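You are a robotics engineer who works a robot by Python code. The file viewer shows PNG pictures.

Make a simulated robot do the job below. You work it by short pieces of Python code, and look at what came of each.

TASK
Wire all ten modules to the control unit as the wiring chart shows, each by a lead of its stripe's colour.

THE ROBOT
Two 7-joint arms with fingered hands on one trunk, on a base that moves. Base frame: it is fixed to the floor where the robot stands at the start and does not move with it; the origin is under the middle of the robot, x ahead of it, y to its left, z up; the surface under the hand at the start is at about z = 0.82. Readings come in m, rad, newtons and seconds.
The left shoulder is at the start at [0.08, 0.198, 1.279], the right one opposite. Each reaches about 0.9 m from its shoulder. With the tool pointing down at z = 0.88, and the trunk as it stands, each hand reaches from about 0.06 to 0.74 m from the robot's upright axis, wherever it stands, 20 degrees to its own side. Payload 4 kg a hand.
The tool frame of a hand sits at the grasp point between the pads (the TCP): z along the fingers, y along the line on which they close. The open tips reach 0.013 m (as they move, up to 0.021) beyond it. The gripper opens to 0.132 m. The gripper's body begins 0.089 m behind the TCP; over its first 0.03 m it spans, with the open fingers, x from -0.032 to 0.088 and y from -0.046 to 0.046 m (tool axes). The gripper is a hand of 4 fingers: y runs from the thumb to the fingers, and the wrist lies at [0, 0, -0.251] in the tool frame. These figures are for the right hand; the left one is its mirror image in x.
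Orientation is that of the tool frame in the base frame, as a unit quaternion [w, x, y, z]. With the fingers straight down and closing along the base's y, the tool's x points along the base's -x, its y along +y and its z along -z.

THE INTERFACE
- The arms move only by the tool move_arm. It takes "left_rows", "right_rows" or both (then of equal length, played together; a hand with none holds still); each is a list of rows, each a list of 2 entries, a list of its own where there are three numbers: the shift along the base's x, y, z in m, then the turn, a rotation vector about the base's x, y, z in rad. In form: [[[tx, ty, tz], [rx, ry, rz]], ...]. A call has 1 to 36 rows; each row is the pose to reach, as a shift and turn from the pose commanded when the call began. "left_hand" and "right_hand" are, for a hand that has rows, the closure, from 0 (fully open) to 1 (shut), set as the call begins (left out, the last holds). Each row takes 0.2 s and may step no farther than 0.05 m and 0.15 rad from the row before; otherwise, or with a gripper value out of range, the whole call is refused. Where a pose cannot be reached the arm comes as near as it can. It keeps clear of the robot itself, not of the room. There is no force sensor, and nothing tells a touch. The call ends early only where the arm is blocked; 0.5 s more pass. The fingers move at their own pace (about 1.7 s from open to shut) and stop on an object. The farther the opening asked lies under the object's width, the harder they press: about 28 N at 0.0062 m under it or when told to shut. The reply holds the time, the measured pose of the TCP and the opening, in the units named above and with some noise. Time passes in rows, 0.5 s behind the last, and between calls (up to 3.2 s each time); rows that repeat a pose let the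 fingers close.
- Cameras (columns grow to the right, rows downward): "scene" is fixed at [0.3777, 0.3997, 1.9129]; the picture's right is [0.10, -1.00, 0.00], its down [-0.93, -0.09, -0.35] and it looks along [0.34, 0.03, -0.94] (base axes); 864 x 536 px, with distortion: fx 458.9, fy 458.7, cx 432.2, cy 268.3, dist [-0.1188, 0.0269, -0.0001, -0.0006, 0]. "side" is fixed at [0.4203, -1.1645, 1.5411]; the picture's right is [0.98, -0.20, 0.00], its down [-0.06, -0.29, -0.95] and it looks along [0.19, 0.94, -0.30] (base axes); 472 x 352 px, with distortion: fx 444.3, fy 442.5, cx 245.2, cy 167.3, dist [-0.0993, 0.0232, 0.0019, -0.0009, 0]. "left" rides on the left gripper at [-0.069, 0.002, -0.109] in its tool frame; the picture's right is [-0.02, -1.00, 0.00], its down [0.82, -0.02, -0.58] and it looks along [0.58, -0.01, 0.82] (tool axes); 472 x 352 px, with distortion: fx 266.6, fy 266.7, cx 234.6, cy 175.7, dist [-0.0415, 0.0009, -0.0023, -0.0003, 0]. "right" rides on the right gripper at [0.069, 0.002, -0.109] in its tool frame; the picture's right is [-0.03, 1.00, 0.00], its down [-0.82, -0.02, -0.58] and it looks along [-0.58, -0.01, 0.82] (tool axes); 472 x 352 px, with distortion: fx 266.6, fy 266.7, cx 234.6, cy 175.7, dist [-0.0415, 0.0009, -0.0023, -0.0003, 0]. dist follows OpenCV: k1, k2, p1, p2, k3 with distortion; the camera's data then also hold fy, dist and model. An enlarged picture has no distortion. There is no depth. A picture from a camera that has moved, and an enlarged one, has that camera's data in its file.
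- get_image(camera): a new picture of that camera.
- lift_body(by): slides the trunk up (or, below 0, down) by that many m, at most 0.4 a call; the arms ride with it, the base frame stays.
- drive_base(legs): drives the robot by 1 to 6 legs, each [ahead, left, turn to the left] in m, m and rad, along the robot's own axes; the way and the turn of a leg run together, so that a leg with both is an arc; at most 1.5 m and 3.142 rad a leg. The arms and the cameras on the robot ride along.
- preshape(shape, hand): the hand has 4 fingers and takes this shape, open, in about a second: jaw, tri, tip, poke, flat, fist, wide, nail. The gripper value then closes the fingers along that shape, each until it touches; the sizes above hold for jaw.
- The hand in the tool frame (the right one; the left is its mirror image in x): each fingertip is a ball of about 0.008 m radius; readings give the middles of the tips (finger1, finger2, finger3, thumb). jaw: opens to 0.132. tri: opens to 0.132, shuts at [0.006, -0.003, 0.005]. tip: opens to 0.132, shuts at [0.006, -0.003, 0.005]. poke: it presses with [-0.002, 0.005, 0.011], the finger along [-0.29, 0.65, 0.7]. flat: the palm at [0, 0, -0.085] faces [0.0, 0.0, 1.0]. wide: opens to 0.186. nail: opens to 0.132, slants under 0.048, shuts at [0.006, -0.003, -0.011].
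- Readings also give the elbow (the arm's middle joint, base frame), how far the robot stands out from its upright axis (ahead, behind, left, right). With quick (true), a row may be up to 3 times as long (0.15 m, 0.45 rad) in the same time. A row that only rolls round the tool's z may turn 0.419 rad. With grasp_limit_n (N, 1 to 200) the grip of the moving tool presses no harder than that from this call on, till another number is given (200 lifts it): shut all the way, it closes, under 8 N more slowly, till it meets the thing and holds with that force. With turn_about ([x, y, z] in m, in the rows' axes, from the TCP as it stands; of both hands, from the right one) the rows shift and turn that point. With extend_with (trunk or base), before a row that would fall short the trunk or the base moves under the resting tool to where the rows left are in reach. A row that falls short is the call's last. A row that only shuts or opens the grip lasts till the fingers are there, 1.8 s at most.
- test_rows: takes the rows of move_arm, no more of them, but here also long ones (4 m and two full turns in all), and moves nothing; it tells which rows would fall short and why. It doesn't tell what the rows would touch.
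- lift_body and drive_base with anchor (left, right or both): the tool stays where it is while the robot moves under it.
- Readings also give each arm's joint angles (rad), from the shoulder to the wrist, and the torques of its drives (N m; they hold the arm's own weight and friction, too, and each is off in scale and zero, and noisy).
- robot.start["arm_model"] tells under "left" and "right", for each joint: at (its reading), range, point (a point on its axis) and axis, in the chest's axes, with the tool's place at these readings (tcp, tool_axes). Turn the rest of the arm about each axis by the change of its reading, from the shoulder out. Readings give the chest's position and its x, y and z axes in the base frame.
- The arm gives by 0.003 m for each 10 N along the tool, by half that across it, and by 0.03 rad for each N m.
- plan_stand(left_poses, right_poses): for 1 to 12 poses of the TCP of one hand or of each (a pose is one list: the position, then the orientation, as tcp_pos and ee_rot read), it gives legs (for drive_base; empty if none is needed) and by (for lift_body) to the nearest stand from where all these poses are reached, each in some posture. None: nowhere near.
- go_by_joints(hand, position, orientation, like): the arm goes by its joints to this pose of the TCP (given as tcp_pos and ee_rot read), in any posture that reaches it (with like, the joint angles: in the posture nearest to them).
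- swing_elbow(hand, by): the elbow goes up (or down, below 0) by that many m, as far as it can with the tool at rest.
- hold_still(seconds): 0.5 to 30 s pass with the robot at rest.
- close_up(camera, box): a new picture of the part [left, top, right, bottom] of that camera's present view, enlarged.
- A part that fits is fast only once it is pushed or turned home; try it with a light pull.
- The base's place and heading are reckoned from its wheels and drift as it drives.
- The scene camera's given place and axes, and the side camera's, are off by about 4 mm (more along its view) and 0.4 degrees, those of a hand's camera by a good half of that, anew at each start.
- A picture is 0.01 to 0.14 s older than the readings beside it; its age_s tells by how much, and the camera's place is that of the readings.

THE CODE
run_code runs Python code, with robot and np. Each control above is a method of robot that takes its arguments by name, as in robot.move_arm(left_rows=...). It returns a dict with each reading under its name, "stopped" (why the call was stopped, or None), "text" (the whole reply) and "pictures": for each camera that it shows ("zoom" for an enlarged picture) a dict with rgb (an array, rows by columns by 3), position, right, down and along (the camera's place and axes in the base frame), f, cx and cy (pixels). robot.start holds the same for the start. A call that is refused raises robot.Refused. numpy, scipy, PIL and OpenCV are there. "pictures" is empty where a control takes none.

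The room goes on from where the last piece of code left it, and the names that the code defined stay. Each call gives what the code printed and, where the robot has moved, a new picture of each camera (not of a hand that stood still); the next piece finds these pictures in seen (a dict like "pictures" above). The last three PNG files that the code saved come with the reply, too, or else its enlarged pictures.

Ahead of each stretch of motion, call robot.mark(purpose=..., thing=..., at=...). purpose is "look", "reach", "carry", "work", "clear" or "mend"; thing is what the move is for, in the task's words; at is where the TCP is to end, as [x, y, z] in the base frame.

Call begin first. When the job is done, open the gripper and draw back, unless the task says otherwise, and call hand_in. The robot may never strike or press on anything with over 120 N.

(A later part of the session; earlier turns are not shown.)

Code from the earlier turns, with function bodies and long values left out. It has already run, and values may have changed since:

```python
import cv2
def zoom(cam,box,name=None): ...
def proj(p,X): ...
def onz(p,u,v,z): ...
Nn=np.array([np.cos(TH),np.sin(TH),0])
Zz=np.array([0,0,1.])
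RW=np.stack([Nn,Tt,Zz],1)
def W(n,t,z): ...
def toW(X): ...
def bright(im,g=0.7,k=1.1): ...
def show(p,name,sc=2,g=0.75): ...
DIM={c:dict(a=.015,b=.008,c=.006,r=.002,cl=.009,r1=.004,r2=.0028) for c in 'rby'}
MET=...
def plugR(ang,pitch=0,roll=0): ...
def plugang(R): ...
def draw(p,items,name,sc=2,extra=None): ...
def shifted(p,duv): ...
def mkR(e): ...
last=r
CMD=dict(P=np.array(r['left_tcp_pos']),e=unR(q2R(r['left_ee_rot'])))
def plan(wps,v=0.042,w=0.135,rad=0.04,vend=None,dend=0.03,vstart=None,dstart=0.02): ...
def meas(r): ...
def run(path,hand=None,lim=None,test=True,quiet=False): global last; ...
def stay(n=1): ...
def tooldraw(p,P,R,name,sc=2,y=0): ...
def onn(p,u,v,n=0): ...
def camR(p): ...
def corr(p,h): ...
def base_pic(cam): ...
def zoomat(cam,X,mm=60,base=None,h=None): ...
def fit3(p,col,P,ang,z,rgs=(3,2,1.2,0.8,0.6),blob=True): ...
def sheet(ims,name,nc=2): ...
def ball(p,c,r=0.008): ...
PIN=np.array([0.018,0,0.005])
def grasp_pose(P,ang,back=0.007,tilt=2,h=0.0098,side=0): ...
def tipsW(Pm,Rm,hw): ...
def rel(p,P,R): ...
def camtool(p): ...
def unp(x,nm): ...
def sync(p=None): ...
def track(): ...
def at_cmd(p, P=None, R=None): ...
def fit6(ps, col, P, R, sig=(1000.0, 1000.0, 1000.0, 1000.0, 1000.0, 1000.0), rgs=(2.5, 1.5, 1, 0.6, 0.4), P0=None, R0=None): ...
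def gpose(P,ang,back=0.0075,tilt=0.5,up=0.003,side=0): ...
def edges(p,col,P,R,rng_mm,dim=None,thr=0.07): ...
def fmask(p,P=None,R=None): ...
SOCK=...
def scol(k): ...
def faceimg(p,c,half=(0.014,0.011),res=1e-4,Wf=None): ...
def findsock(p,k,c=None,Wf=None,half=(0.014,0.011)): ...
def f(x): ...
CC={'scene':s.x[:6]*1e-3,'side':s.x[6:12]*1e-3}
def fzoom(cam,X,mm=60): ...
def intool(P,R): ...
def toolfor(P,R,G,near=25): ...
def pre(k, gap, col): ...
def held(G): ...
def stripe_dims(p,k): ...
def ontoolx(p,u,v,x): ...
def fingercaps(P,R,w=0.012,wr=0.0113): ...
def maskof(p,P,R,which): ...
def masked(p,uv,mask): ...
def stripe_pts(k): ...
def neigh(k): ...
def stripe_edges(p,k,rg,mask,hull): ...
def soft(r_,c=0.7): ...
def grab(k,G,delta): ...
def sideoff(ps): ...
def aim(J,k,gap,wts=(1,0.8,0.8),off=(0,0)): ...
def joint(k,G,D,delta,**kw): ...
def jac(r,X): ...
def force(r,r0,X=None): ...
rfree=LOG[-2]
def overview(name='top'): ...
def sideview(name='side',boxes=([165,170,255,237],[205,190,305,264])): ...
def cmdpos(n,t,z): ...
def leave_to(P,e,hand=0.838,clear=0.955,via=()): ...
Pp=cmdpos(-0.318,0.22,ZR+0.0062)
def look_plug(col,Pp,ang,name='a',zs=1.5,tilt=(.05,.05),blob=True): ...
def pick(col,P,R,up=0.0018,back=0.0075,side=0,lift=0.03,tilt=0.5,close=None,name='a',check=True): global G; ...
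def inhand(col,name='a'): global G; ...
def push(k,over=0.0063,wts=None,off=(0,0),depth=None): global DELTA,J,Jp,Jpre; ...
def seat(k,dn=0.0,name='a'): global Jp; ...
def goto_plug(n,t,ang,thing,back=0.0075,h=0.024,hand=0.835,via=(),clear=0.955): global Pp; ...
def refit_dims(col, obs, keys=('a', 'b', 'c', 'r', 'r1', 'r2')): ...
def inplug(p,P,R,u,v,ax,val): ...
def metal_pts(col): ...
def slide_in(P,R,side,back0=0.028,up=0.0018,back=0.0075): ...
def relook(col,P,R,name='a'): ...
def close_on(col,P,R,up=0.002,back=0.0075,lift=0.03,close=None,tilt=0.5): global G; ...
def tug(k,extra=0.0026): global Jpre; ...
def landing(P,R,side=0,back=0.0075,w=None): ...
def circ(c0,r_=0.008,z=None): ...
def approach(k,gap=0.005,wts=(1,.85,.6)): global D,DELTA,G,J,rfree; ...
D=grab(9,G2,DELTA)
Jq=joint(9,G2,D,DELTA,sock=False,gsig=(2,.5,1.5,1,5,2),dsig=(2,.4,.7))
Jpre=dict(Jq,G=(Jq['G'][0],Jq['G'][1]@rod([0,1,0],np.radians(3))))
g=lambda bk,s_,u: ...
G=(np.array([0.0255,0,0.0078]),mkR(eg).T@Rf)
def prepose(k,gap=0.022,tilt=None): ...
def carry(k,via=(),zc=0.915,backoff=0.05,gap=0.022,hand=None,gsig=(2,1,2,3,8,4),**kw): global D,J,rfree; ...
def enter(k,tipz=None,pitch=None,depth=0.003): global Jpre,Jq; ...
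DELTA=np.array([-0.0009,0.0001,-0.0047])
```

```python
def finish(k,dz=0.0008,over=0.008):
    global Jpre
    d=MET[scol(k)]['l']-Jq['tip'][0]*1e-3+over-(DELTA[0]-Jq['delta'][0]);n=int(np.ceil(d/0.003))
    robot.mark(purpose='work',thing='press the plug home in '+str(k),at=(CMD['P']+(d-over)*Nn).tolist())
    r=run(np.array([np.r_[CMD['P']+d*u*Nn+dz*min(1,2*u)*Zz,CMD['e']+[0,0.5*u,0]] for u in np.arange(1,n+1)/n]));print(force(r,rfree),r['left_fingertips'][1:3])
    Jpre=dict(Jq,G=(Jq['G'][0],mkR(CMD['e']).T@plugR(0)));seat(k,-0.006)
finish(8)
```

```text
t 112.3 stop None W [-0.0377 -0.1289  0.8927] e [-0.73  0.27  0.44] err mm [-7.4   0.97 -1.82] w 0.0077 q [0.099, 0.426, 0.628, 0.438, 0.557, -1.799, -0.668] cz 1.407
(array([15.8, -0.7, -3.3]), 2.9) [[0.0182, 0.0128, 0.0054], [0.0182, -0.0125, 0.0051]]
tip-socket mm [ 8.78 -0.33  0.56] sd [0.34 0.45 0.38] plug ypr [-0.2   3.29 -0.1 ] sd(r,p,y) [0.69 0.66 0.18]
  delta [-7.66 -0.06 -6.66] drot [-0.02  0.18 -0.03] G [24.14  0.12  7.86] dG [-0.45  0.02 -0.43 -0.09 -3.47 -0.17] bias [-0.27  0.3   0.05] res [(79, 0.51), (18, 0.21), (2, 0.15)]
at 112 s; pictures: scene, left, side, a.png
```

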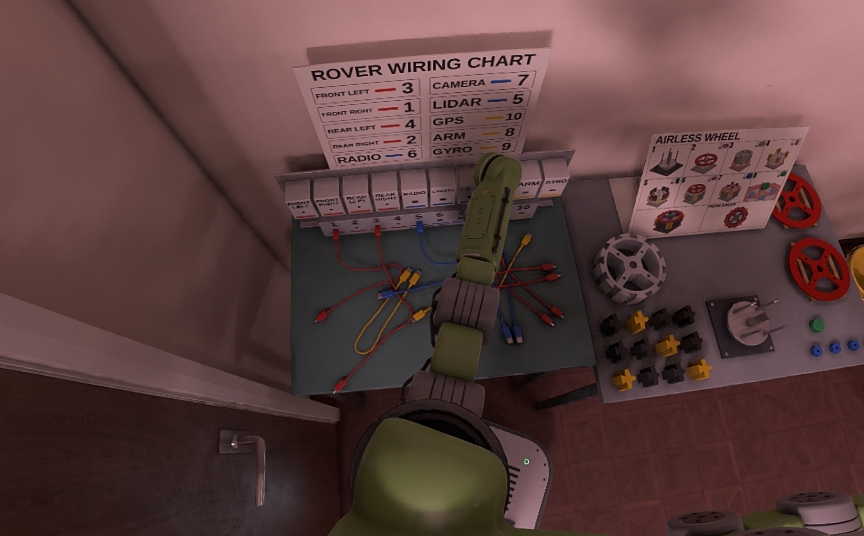

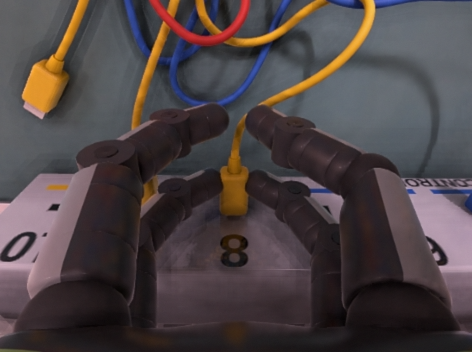

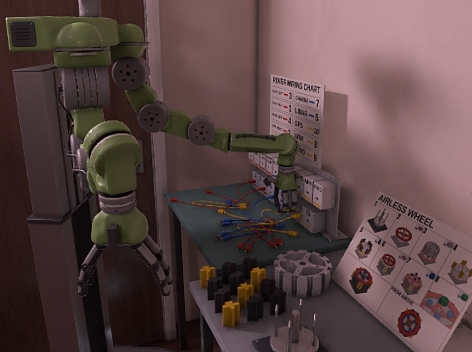

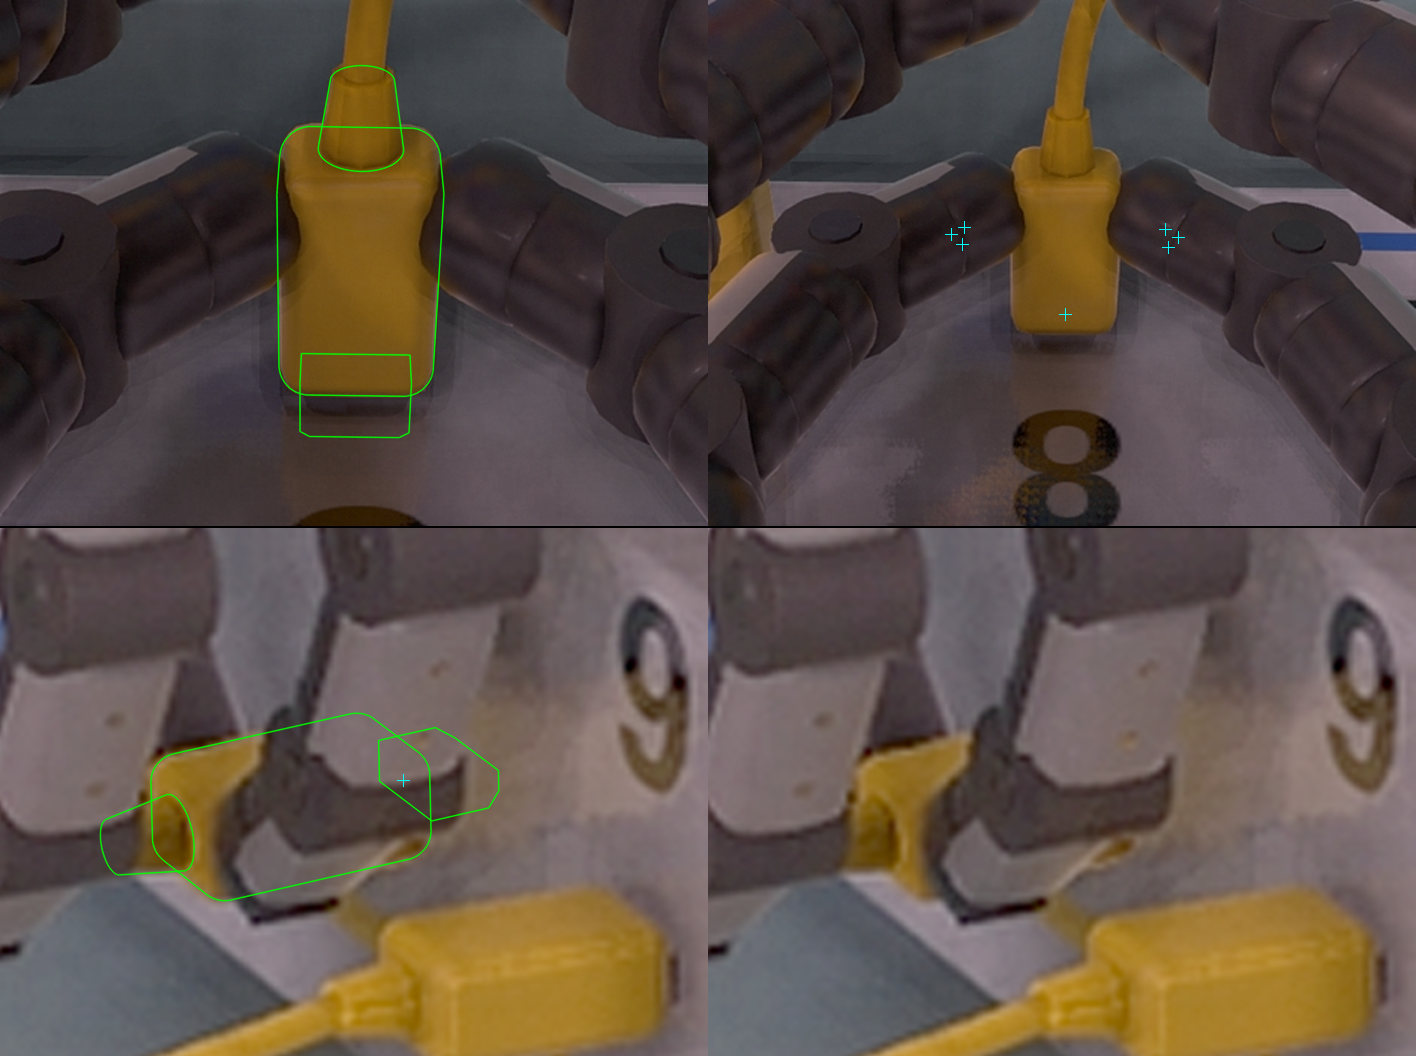

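```python
tug(8)
def check_seat(ks,name='a',cams=('side','scene')):
    ims=[]
    for k in ks:
        col=scol(k);P=W(*(SOCK[k]-[DIM[col]['a'],0,0]));ps=[]
        for cam in cams:
            p=fzoom(cam,P);p=shifted(p,sideoff(p)) if cam=='side' else p;ps.append(p)
        P2,R2,inf=fit6(ps,col,P,plugR(0),sig=(3,0.3,0.3,1,3,2),rgs=(2,1.5,1,1))
        print(k,'front gap mm',round(-(toW(P2)[0]+DIM[col]['a']-SOCK[k][0])*1e3,2),'t,z',((toW(P2)-SOCK[k])[1:]*1e3).round(1),plugang(R2).round(1),inf['med'],inf['n'],inf['sd'][0])
        for p in ps:
            u=proj(p,P)[0];hh=int(0.02*p['f']/((P-p['position'])@p['along']));x0,y0=int(u[0]-1.3*hh),int(u[1]-hh)
            ims.append(cv2.resize(bright(np.pad(p['rgb'],((200,200),(200,200),(0,0)))[y0+200:y0+200+2*hh,x0+200:x0+200+int(2.6*hh)],.65),(312,240),interpolation=cv2.INTER_CUBIC))
    if name: sheet(ims,name,4)
check_seat([1,3,5]);check_seat([9],'b',('side',));TP=overview()
```

```text
pull 9.4 (array([-2.4,  0.3,  1.3]), 1.4)
tip-socket mm [ 8.63 -0.5   0.7 ] sd [0.32 0.45 0.35] plug ypr [-0.67  1.79 -0.23] sd(r,p,y) [0.68 0.61 0.15]
  delta [ 0.62  0.05 -5.36] drot [ 0.04  0.12 -0.07] G [25.09  0.2   8.29] dG [ 0.65  0.08  0.44 -0.2   1.16 -0.43] bias [-0.6   0.23 -0.01] res [(80, 0.33), (20, 0.2), (1, 0.05)]
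moved out by 0.15
1 front gap mm 0.17 t,z [0.3 0.4] [ 0.8 -2.2  1.8] 0.24 147 0.14
3 front gap mm 0.33 t,z [0.2 0.2] [ 0.7 -1.2  1.4] 0.19 151 0.14
5 front gap mm -0.16 t,z [-0.2 -0. ] [ 0.5 -0.3  0.3] 0.16 131 0.15
9 front gap mm 0.15 t,z [0.1 0.2] [-0.3 -0.2  0. ] 0.11 66 0.27
at 114 s; pictures: scene, side, a.png, b.png, top.png
```

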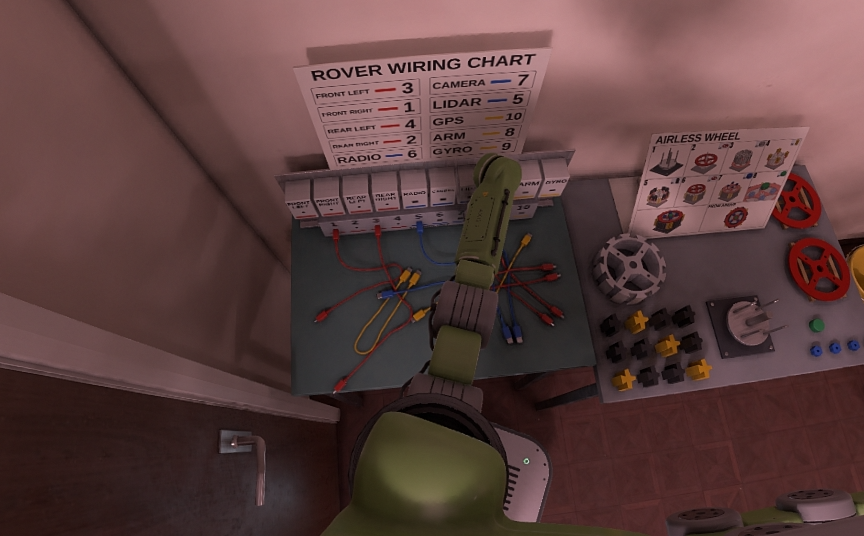

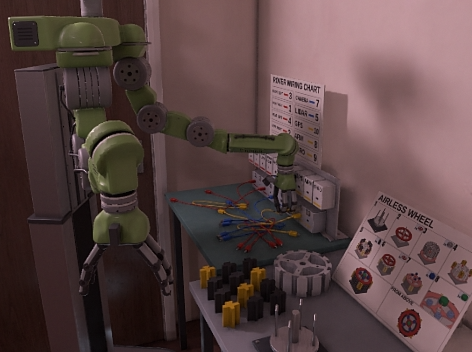

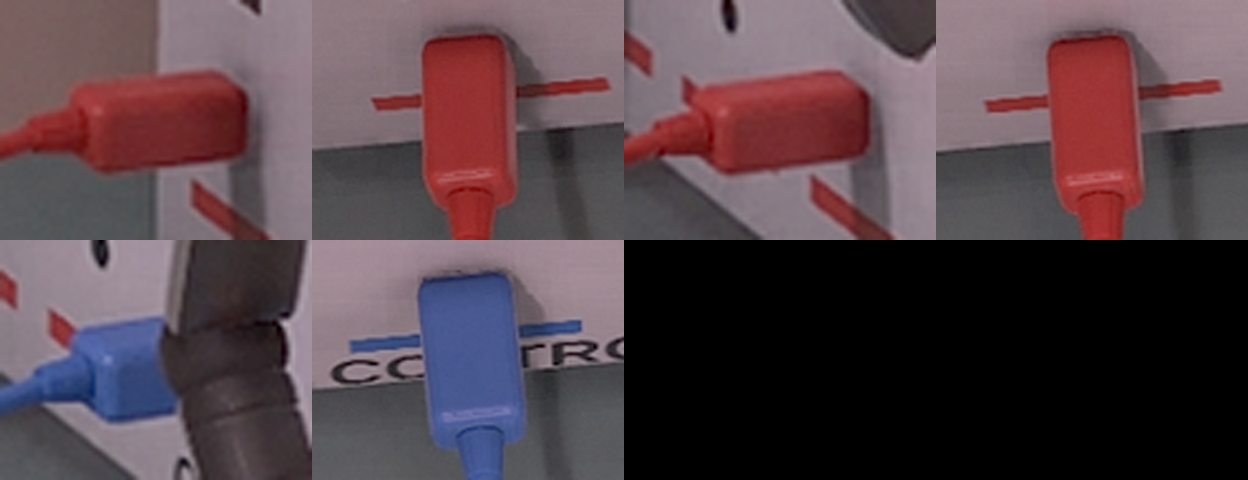

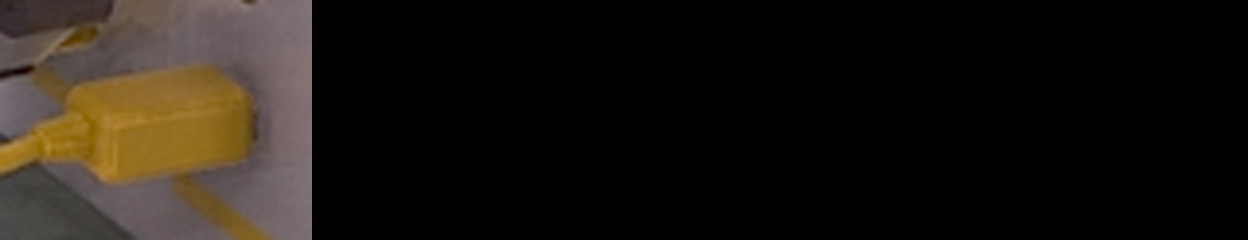

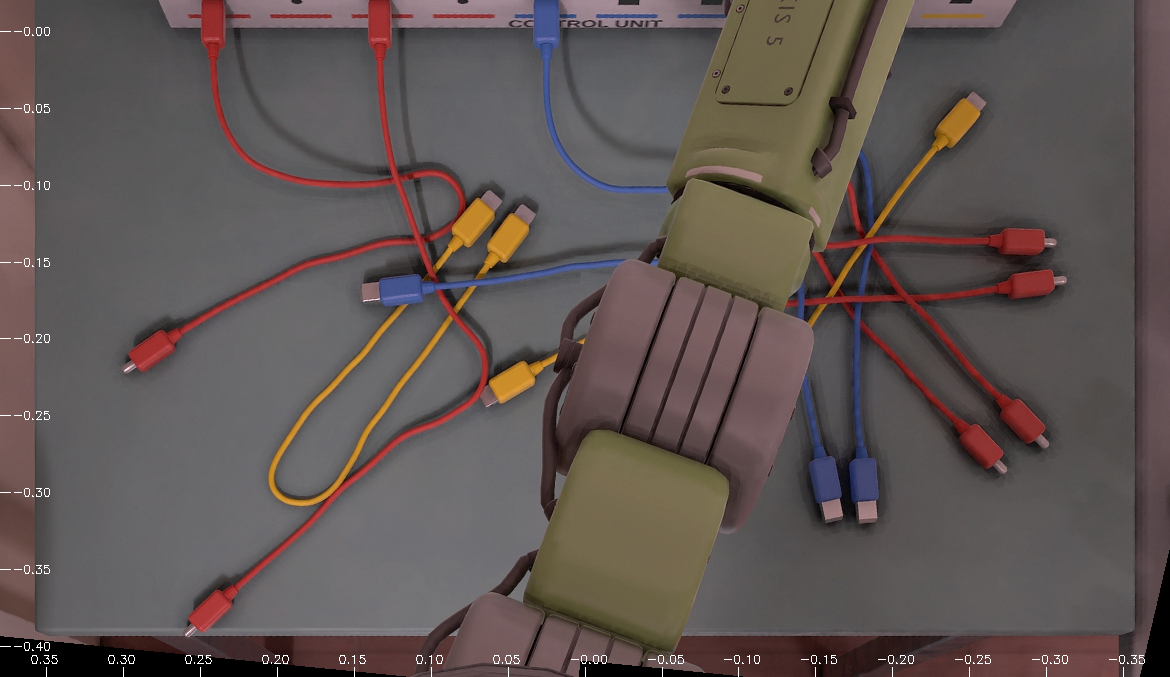

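```python
q=corr(zoom('side',[205,195,283,253]),CC['side']);show(q,'a',3,0.65)
```

```text
at 114 s; pictures: a.png
```

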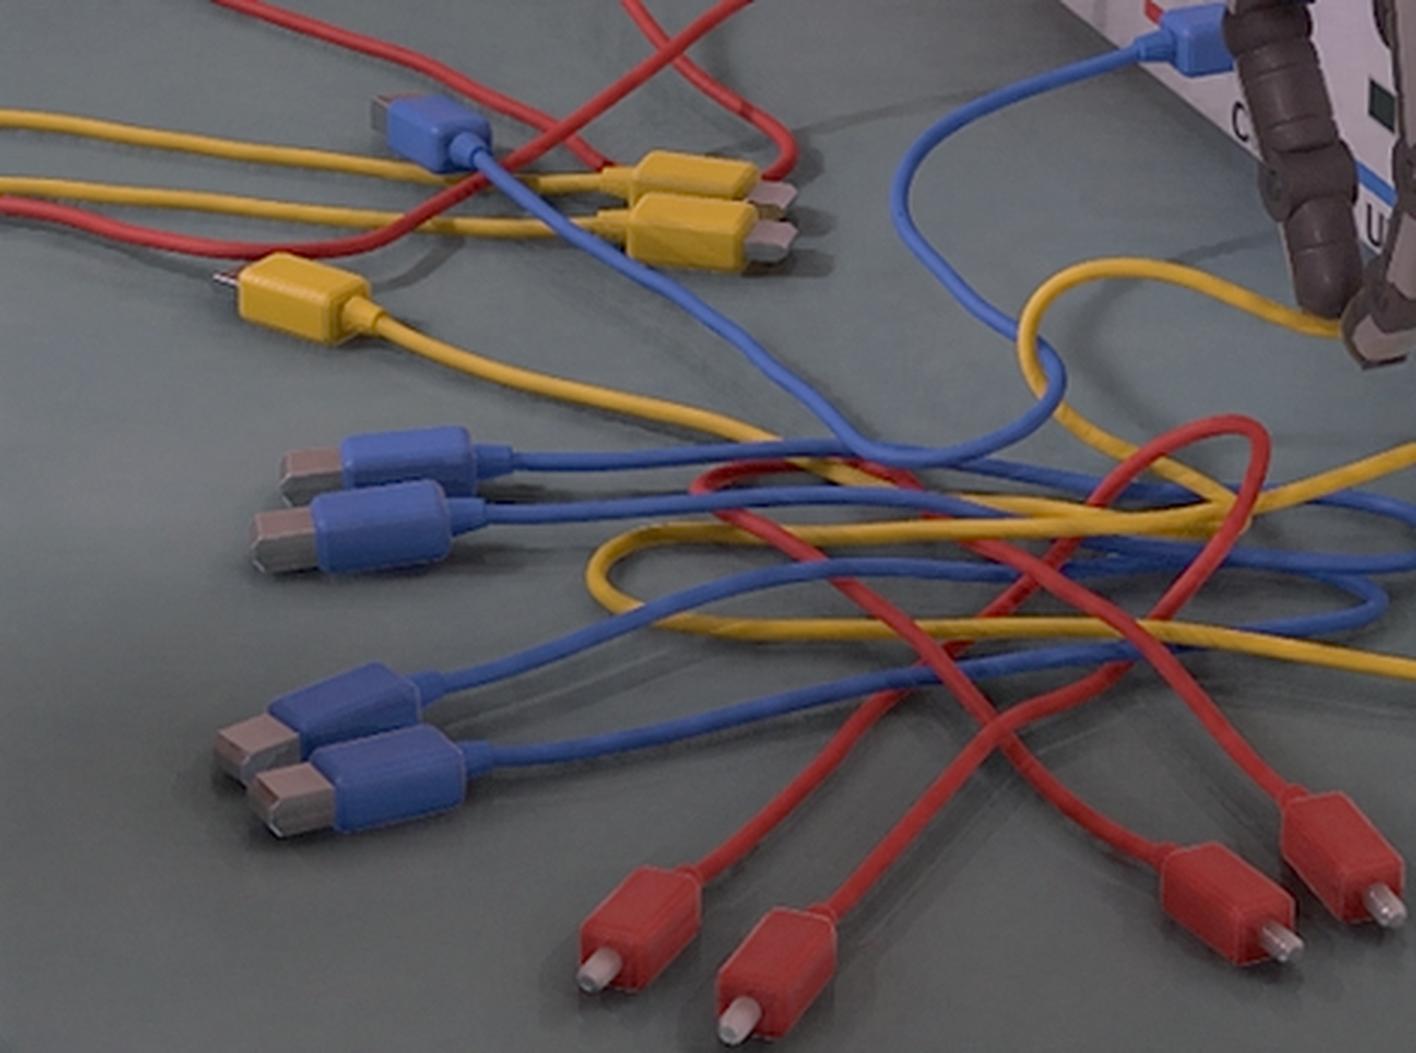

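```python
for uv in ((405,462),(380,525),(300,475),(500,460)): print(toW(onz(q,uv[0]/3,uv[1]/3,0.843)))
a_=toW(onz(q,405/3,462/3,0.843))
DELTA=np.array([-0.001,0.0,-0.0052])
r=goto_plug(a_[0],a_[1],168,'woven blue lead, first plug',back=0.015,h=0.03,hand=0.825,clear=0.955)
P6,R6=look_plug('b',Pp,168,tilt=(3,3),zs=2)
def landview(col,P,R,extra=(),name='a'):
    pw=at_cmd(zoom('left',[95,20,375,270]));draw(pw,[(col,P,R)],name,3,[circ(t) for t in landing(P,R)]+list(extra))
landview('b',P6,R6)
check_seat([8,9],None)
```

```text
[-0.2385 -0.0437  0.843 ]
[-0.2542 -0.0714  0.843 ]
[-0.2612 -0.0415  0.843 ]
[-0.2196 -0.0505  0.843 ]
33 rows
t 121.2 stop None W [-0.206  -0.0493  0.8828] e [167.8    0.69  -0.22] err mm [-0.91  1.28 -0.74] w 0.0218 q [0.15, -0.668, 1.567, 0.579, 0.56, -1.798, 2.22] cz 1.4066
plug [-0.2372 -0.0478  0.8449] [162.59   0.9    2.19] {'med': 0.49, 'n': 137, 'sd': [0.45, 0.07, 0.7, 0.75, 1.42, 0.21]}
8 front gap mm 0.63 t,z [1.3 0.6] [-5.1 -1.7 -1.2] 0.33 166 0.12
9 front gap mm 0.04 t,z [0.3 0.1] [-1.   0.2 -0.5] 0.23 165 0.12
at 121 s; pictures: scene, left, side, a.png
```

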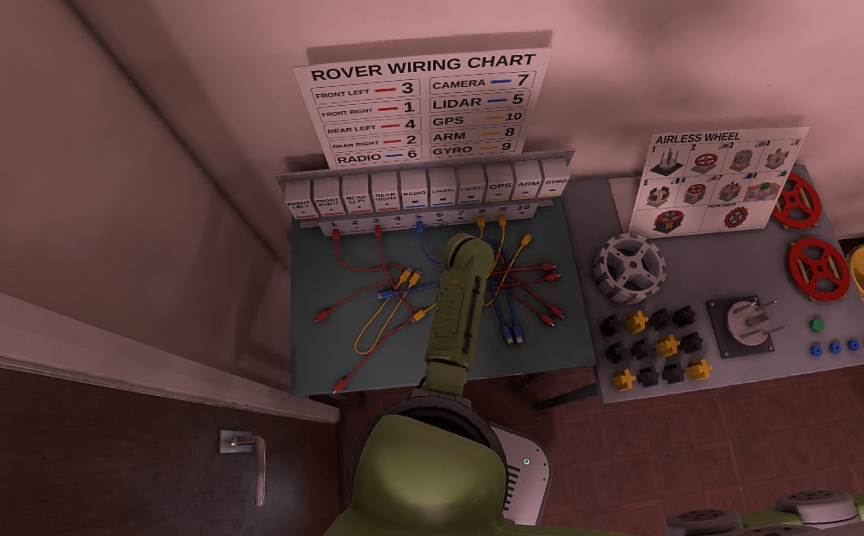

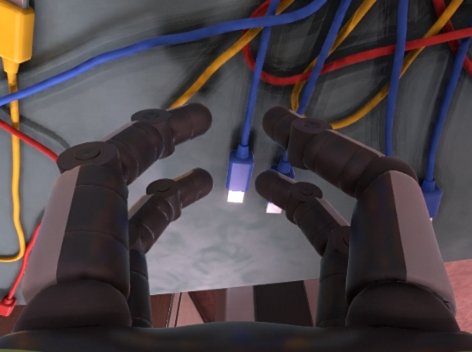

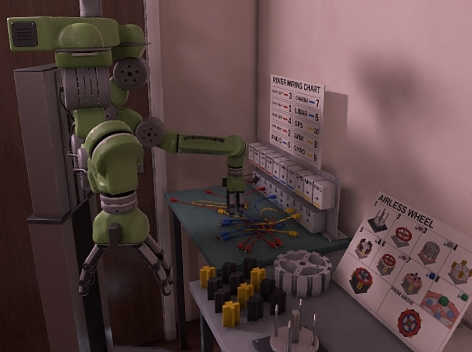

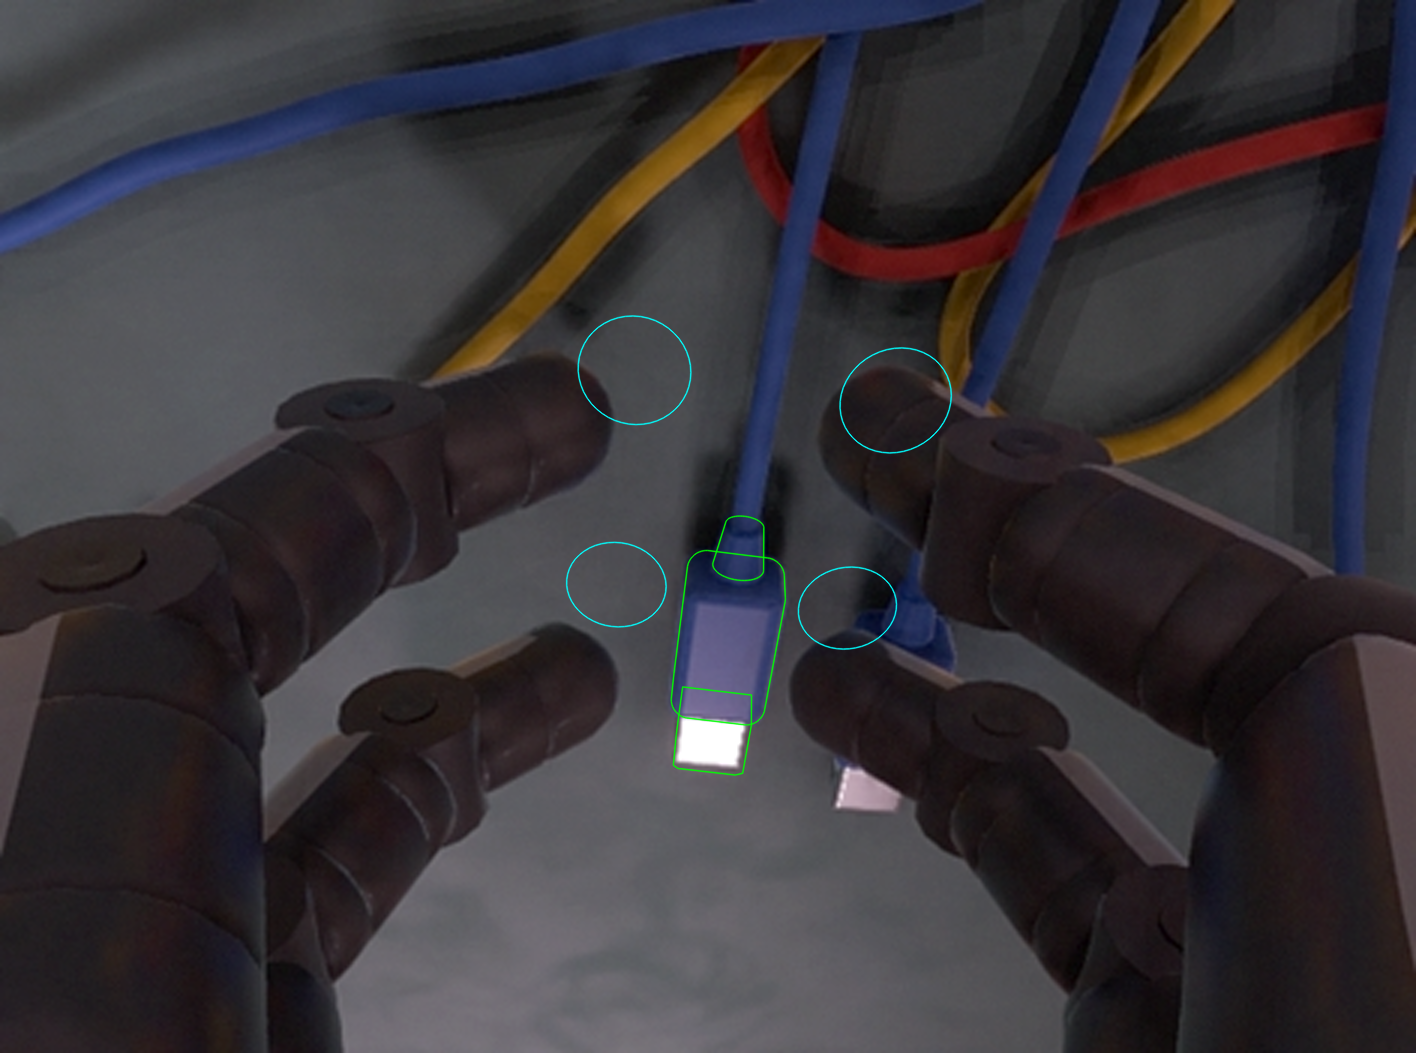

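```python
import inspect
ps=overview(); sideview(); landview('b',P6,R6)
print(toW(CMD['P']),CMD['e'],toW(P6),plugang(R6))
print(SOCK)
```

```text
[-0.2051 -0.0506  0.8835] [168.    0.5   0. ] [-0.2372 -0.0478  0.8449] [162.5946   0.8955   2.1854]
{1: array([0.   , 0.234, 0.881]), 2: array([0.   , 0.182, 0.881]), 3: array([0.   , 0.13 , 0.881]), 4: array([0.   , 0.078, 0.881]), 5: array([0.   , 0.026, 0.881]), 6: array([ 0.   , -0.026,  0.881]), 7: array([ 0.   , -0.078,  0.881]), 8: array([ 0.   , -0.13 ,  0.881]), 9: array([ 0.   , -0.182,  0.881]), 10: array([ 0.   , -0.234,  0.881]), 'FL': array([0.0002, 0.288 , 0.9862]), 'FR': array([0.0002, 0.224 , 0.9862]), 'RL': array([0.0002, 0.16  , 0.9862]), 'RR': array([0.0002, 0.096 , 0.9862]), 'RADIO': array([0.0002, 0.032 , 0.9862]), 'CAMERA': array([ 0.0002, -0.032 ,  0.9862]), 'LIDAR': array([ 0.0002, -0.096 ,  0.9862]), 'GPS': array([ 0.0002, -0.16  ,  0.9862]), 'ARM': array([ 0.0002, -0.224 ,  0.9862]), 'GYRO': array([ 0.0002, -0.288 ,  0.9862])}
at 121 s; pictures: top.png, side.png, a.png
```

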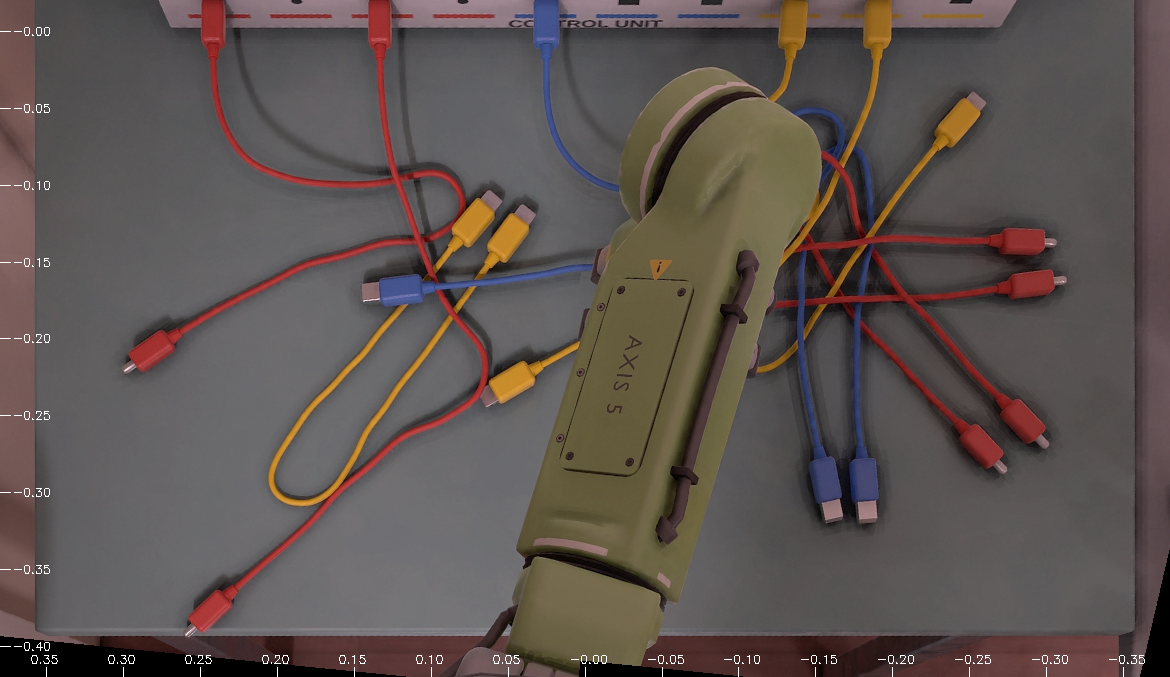

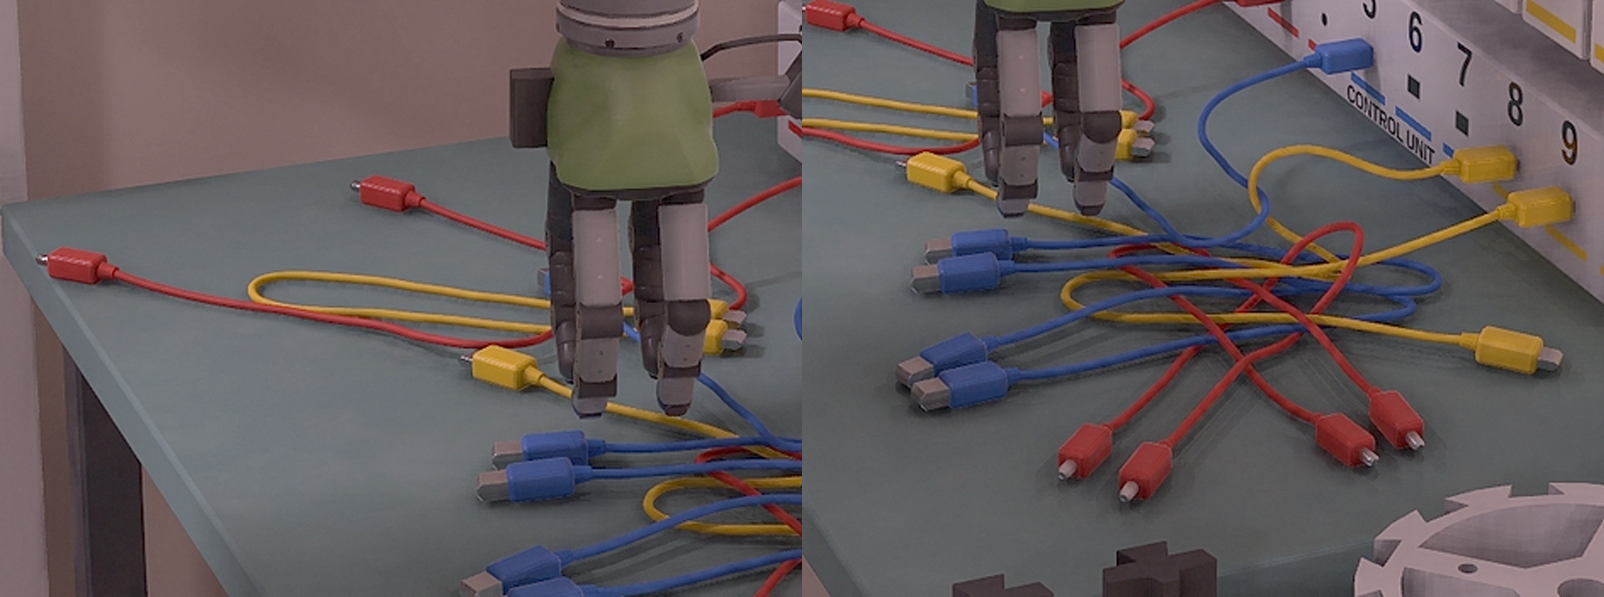

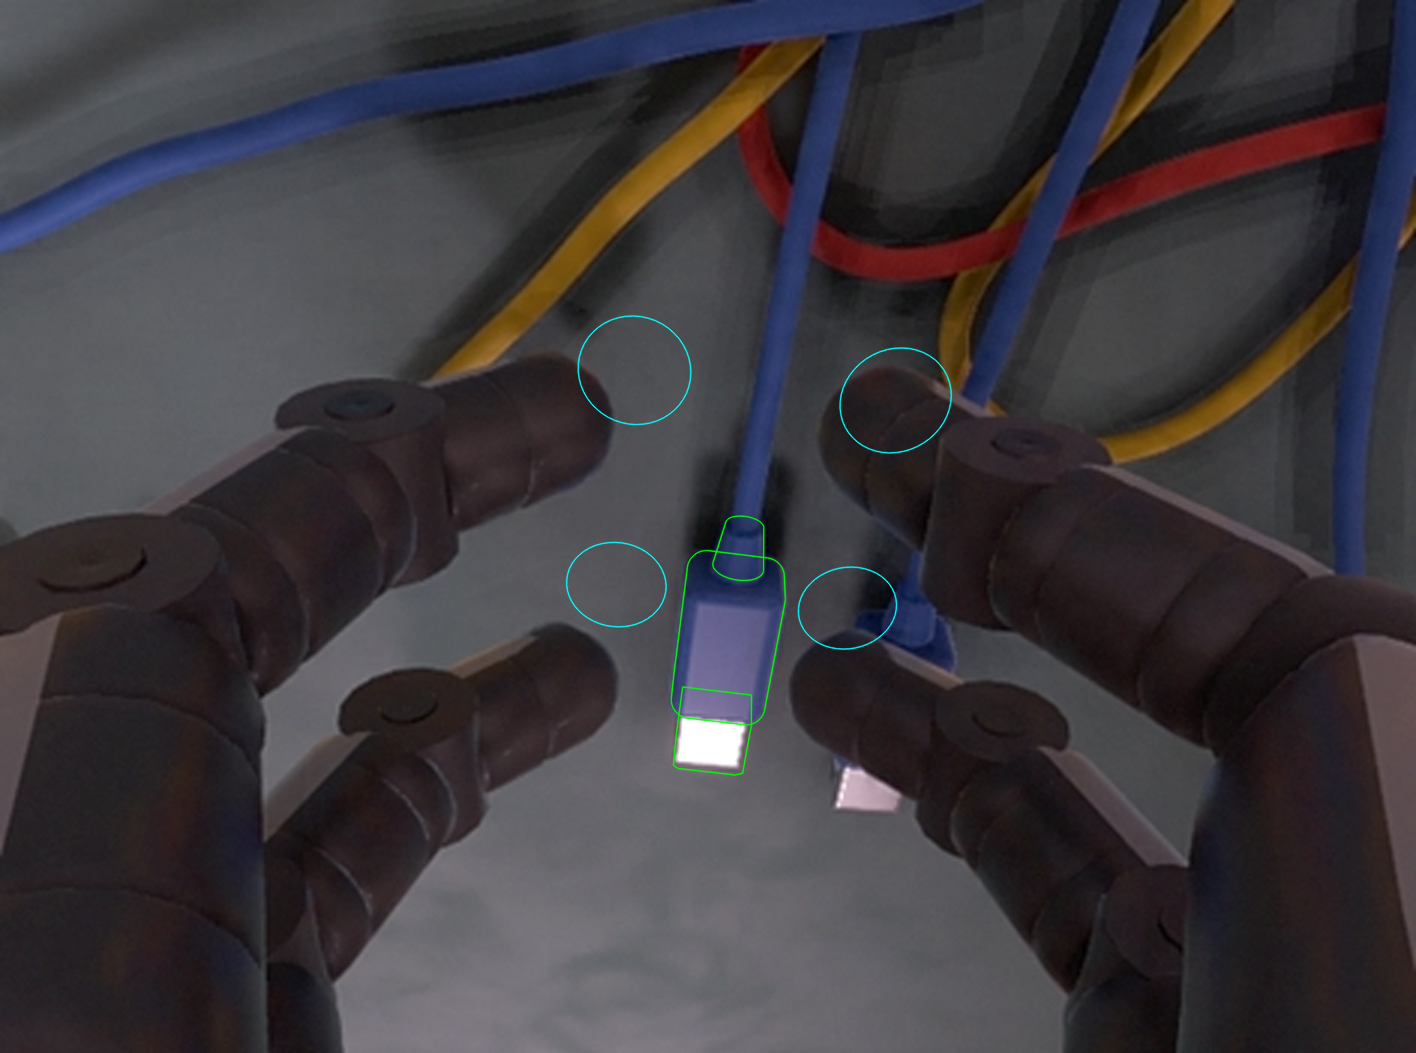

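```python
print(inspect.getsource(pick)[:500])
Pg,eg=gpose(P6,162.6,back=0.0075,up=0.0018,side=-0.0018);r0=last
robot.mark(purpose='reach',thing='blue plug for port 6',at=Pg.tolist())
r=run(plan([(Pg+0.014*Zz,eg),(Pg,eg)],v=0.008,vend=0.005,dend=0.006,rad=0.006),quiet=True);print('down',force(r,r0,Pg),r['left_width'])
P6,R6=relook('b',P6,R6)
```

```text
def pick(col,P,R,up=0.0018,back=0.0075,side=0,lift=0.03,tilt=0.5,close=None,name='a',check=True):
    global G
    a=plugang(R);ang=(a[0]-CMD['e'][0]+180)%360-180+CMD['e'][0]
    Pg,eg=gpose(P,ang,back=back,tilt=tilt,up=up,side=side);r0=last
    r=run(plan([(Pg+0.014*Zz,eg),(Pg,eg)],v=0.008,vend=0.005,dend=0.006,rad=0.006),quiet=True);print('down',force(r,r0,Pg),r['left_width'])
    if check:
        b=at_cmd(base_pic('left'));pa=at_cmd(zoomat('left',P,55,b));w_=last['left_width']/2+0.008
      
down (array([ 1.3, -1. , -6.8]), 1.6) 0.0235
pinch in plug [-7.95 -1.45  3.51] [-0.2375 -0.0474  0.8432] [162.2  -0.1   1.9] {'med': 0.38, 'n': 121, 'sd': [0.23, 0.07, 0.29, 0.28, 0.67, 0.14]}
at 123 s; pictures: scene, left, side, a.png
```

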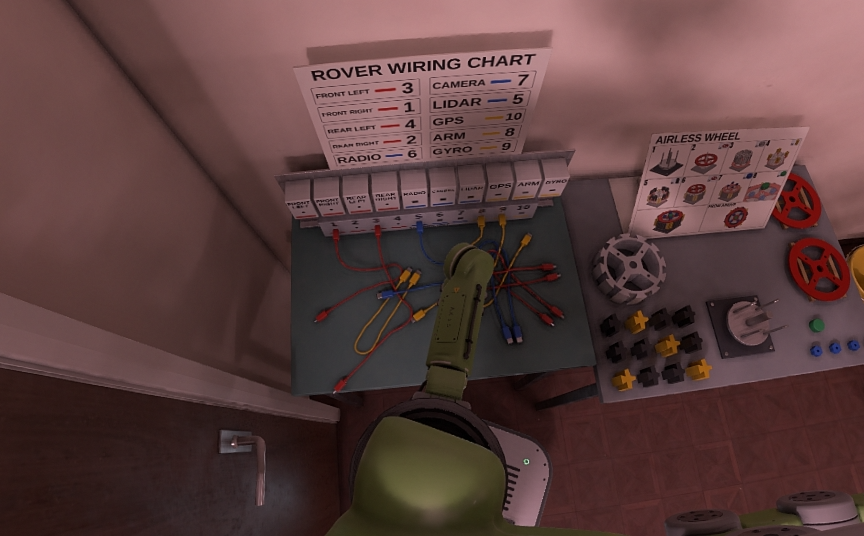

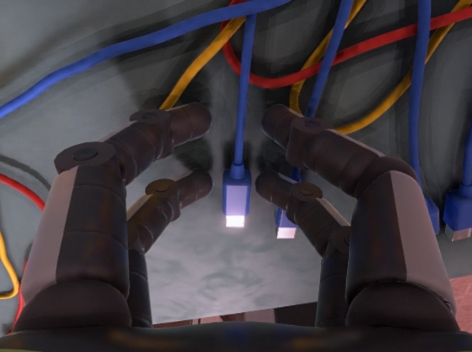

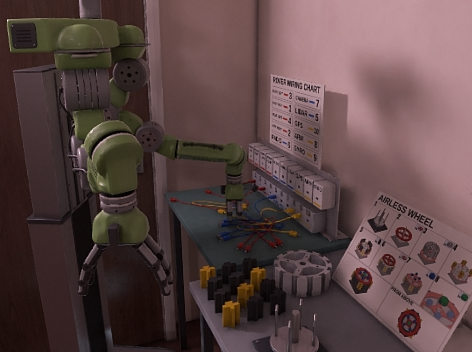

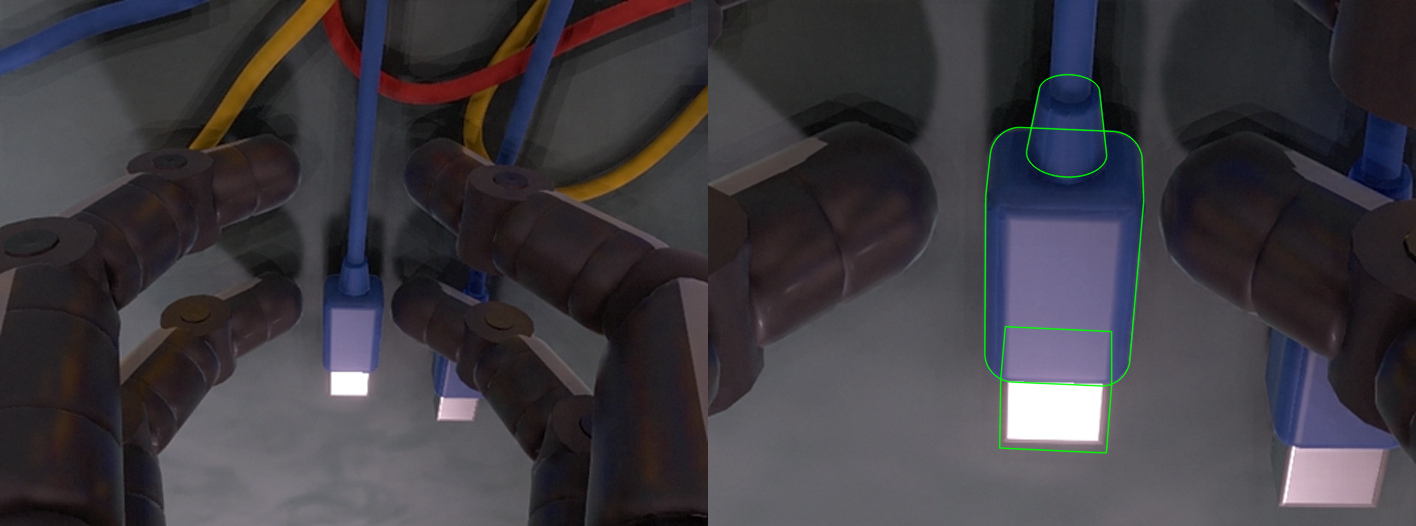

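```python
robot.mark(purpose='carry',thing='blue plug to port 6',at=(CMD['P']+0.03*Zz).tolist())
close_on('b',P6,R6,up=0.0026,lift=0.03); inhand('b'); sideview()
```

```text
t 124.9 stop None W [-0.2137 -0.0546  0.8787] e [162.53   0.58  -0.08] err mm [-0.51  0.54 -1.96] w 0.0108 q [0.129, -0.695, 1.555, 0.632, 0.571, -1.815, 2.155] cz 1.4022
G [26.67 -0.08  7.63] ypr [-0.51 -4.14  0.14] {'med': 0.18, 'n': 72, 'sd': [0.39, 0.12, 0.5, 0.79, 0.82, 0.16]} [[-0.018, 0.0053, 0.0018], [0.0176, 0.0134, 0.0039], [0.0177, -0.0136, 0.0048], [-0.0196, -0.006, 0.0022]]
at 127 s; pictures: scene, left, side, a.png, side.png
```

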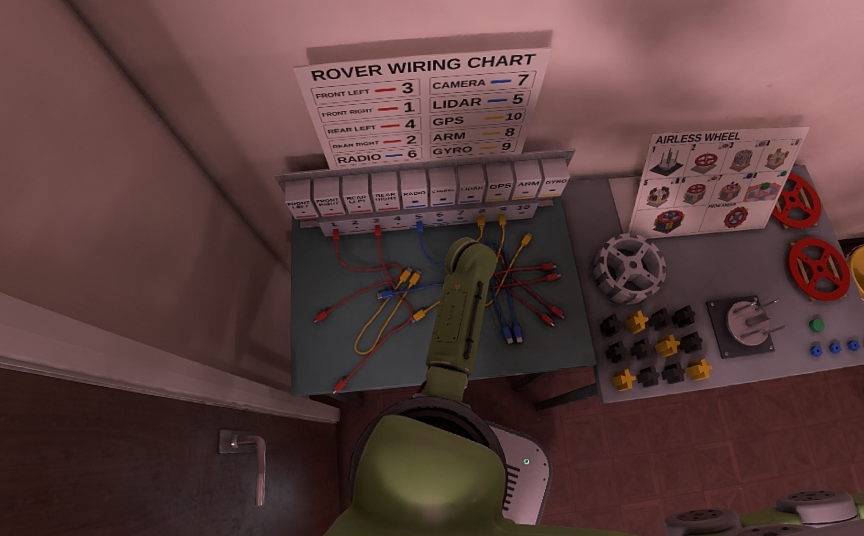

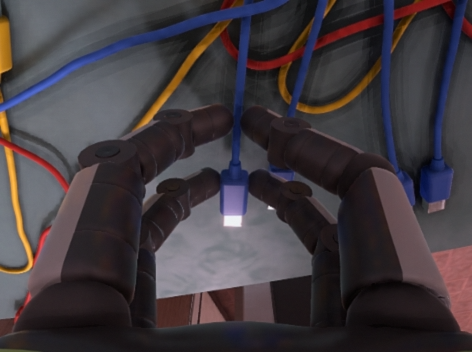

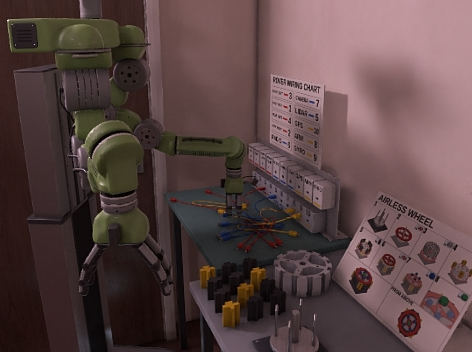

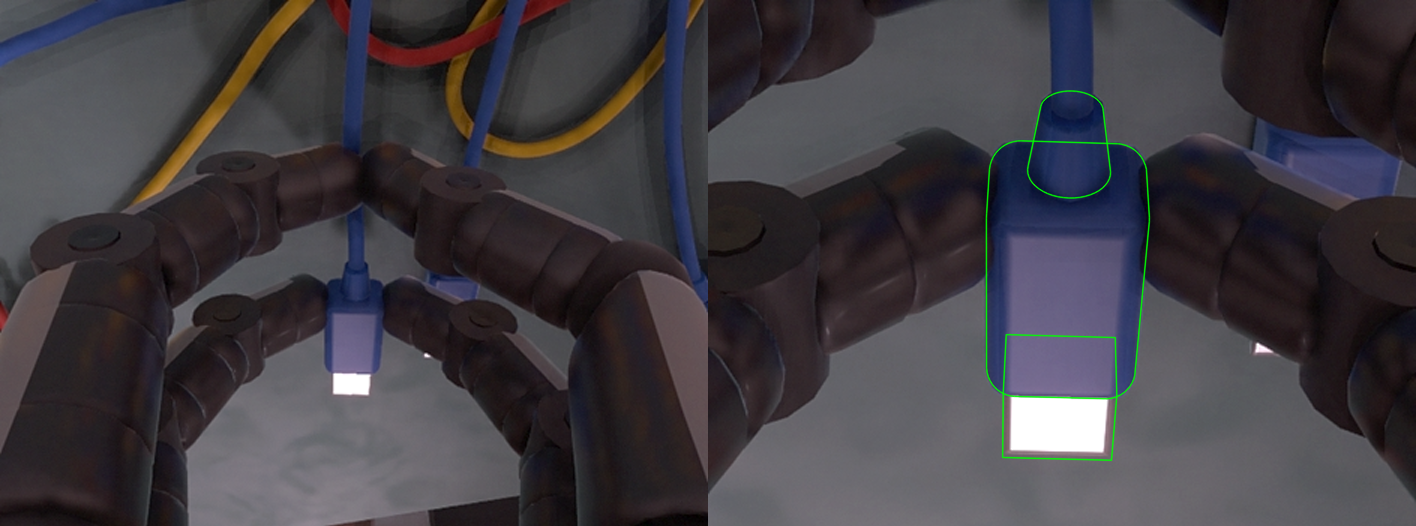

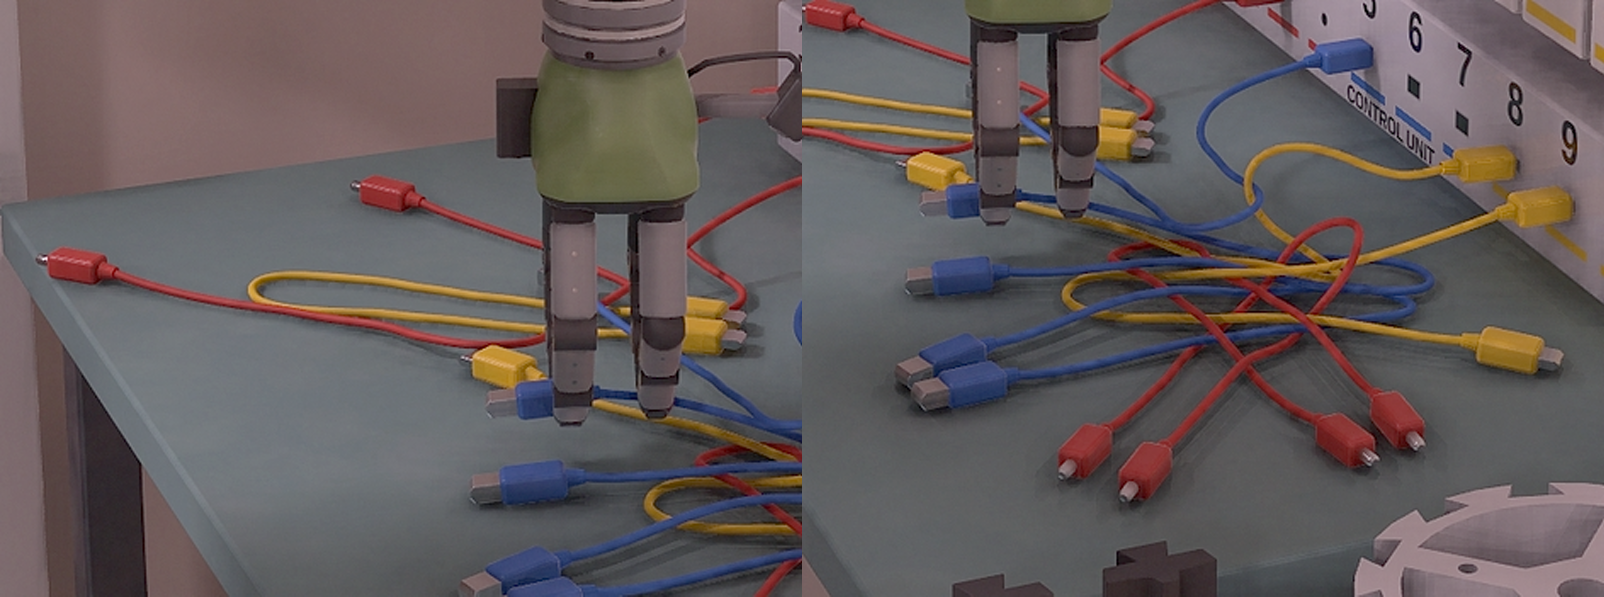

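```python
carry(6,via=[(W(-0.19,-0.025,0.925),[95,.5,0])]); sideview()
```

```text
29 rows
t 132.8 stop None W [-0.0751 -0.0257  0.8898] e [ 0.32  4.72 -0.02] err mm [ 0.49  0.59 -1.84] w 0.0085 q [0.276, -0.086, 1.019, 0.679, 0.578, -1.854, -0.803] cz 1.4035
[[-0.0181, 0.0125, 0.0057], [0.0183, 0.0129, 0.005], [0.018, -0.0133, 0.0065], [-0.0184, -0.0119, 0.0056]]
tip-socket mm [-23.01   0.03   1.56] sd [0.22 0.16 0.29] plug ypr [ 0.45  2.02 -0.69] sd(r,p,y) [0.85 0.56 0.18]
  delta [-1.02 -0.25 -5.16] drot [ 0.07 -0.09  0.04] G [25.74 -0.11  7.04] dG [-0.93 -0.04 -0.59 -0.79 -1.93  0.41] bias [-0.31  0.26  0.33] res [(74, 0.26), (19, 0.27), (30, 0.5), (2, 0.2)]
at 133 s; pictures: scene, left, side, a.png, side.png
```

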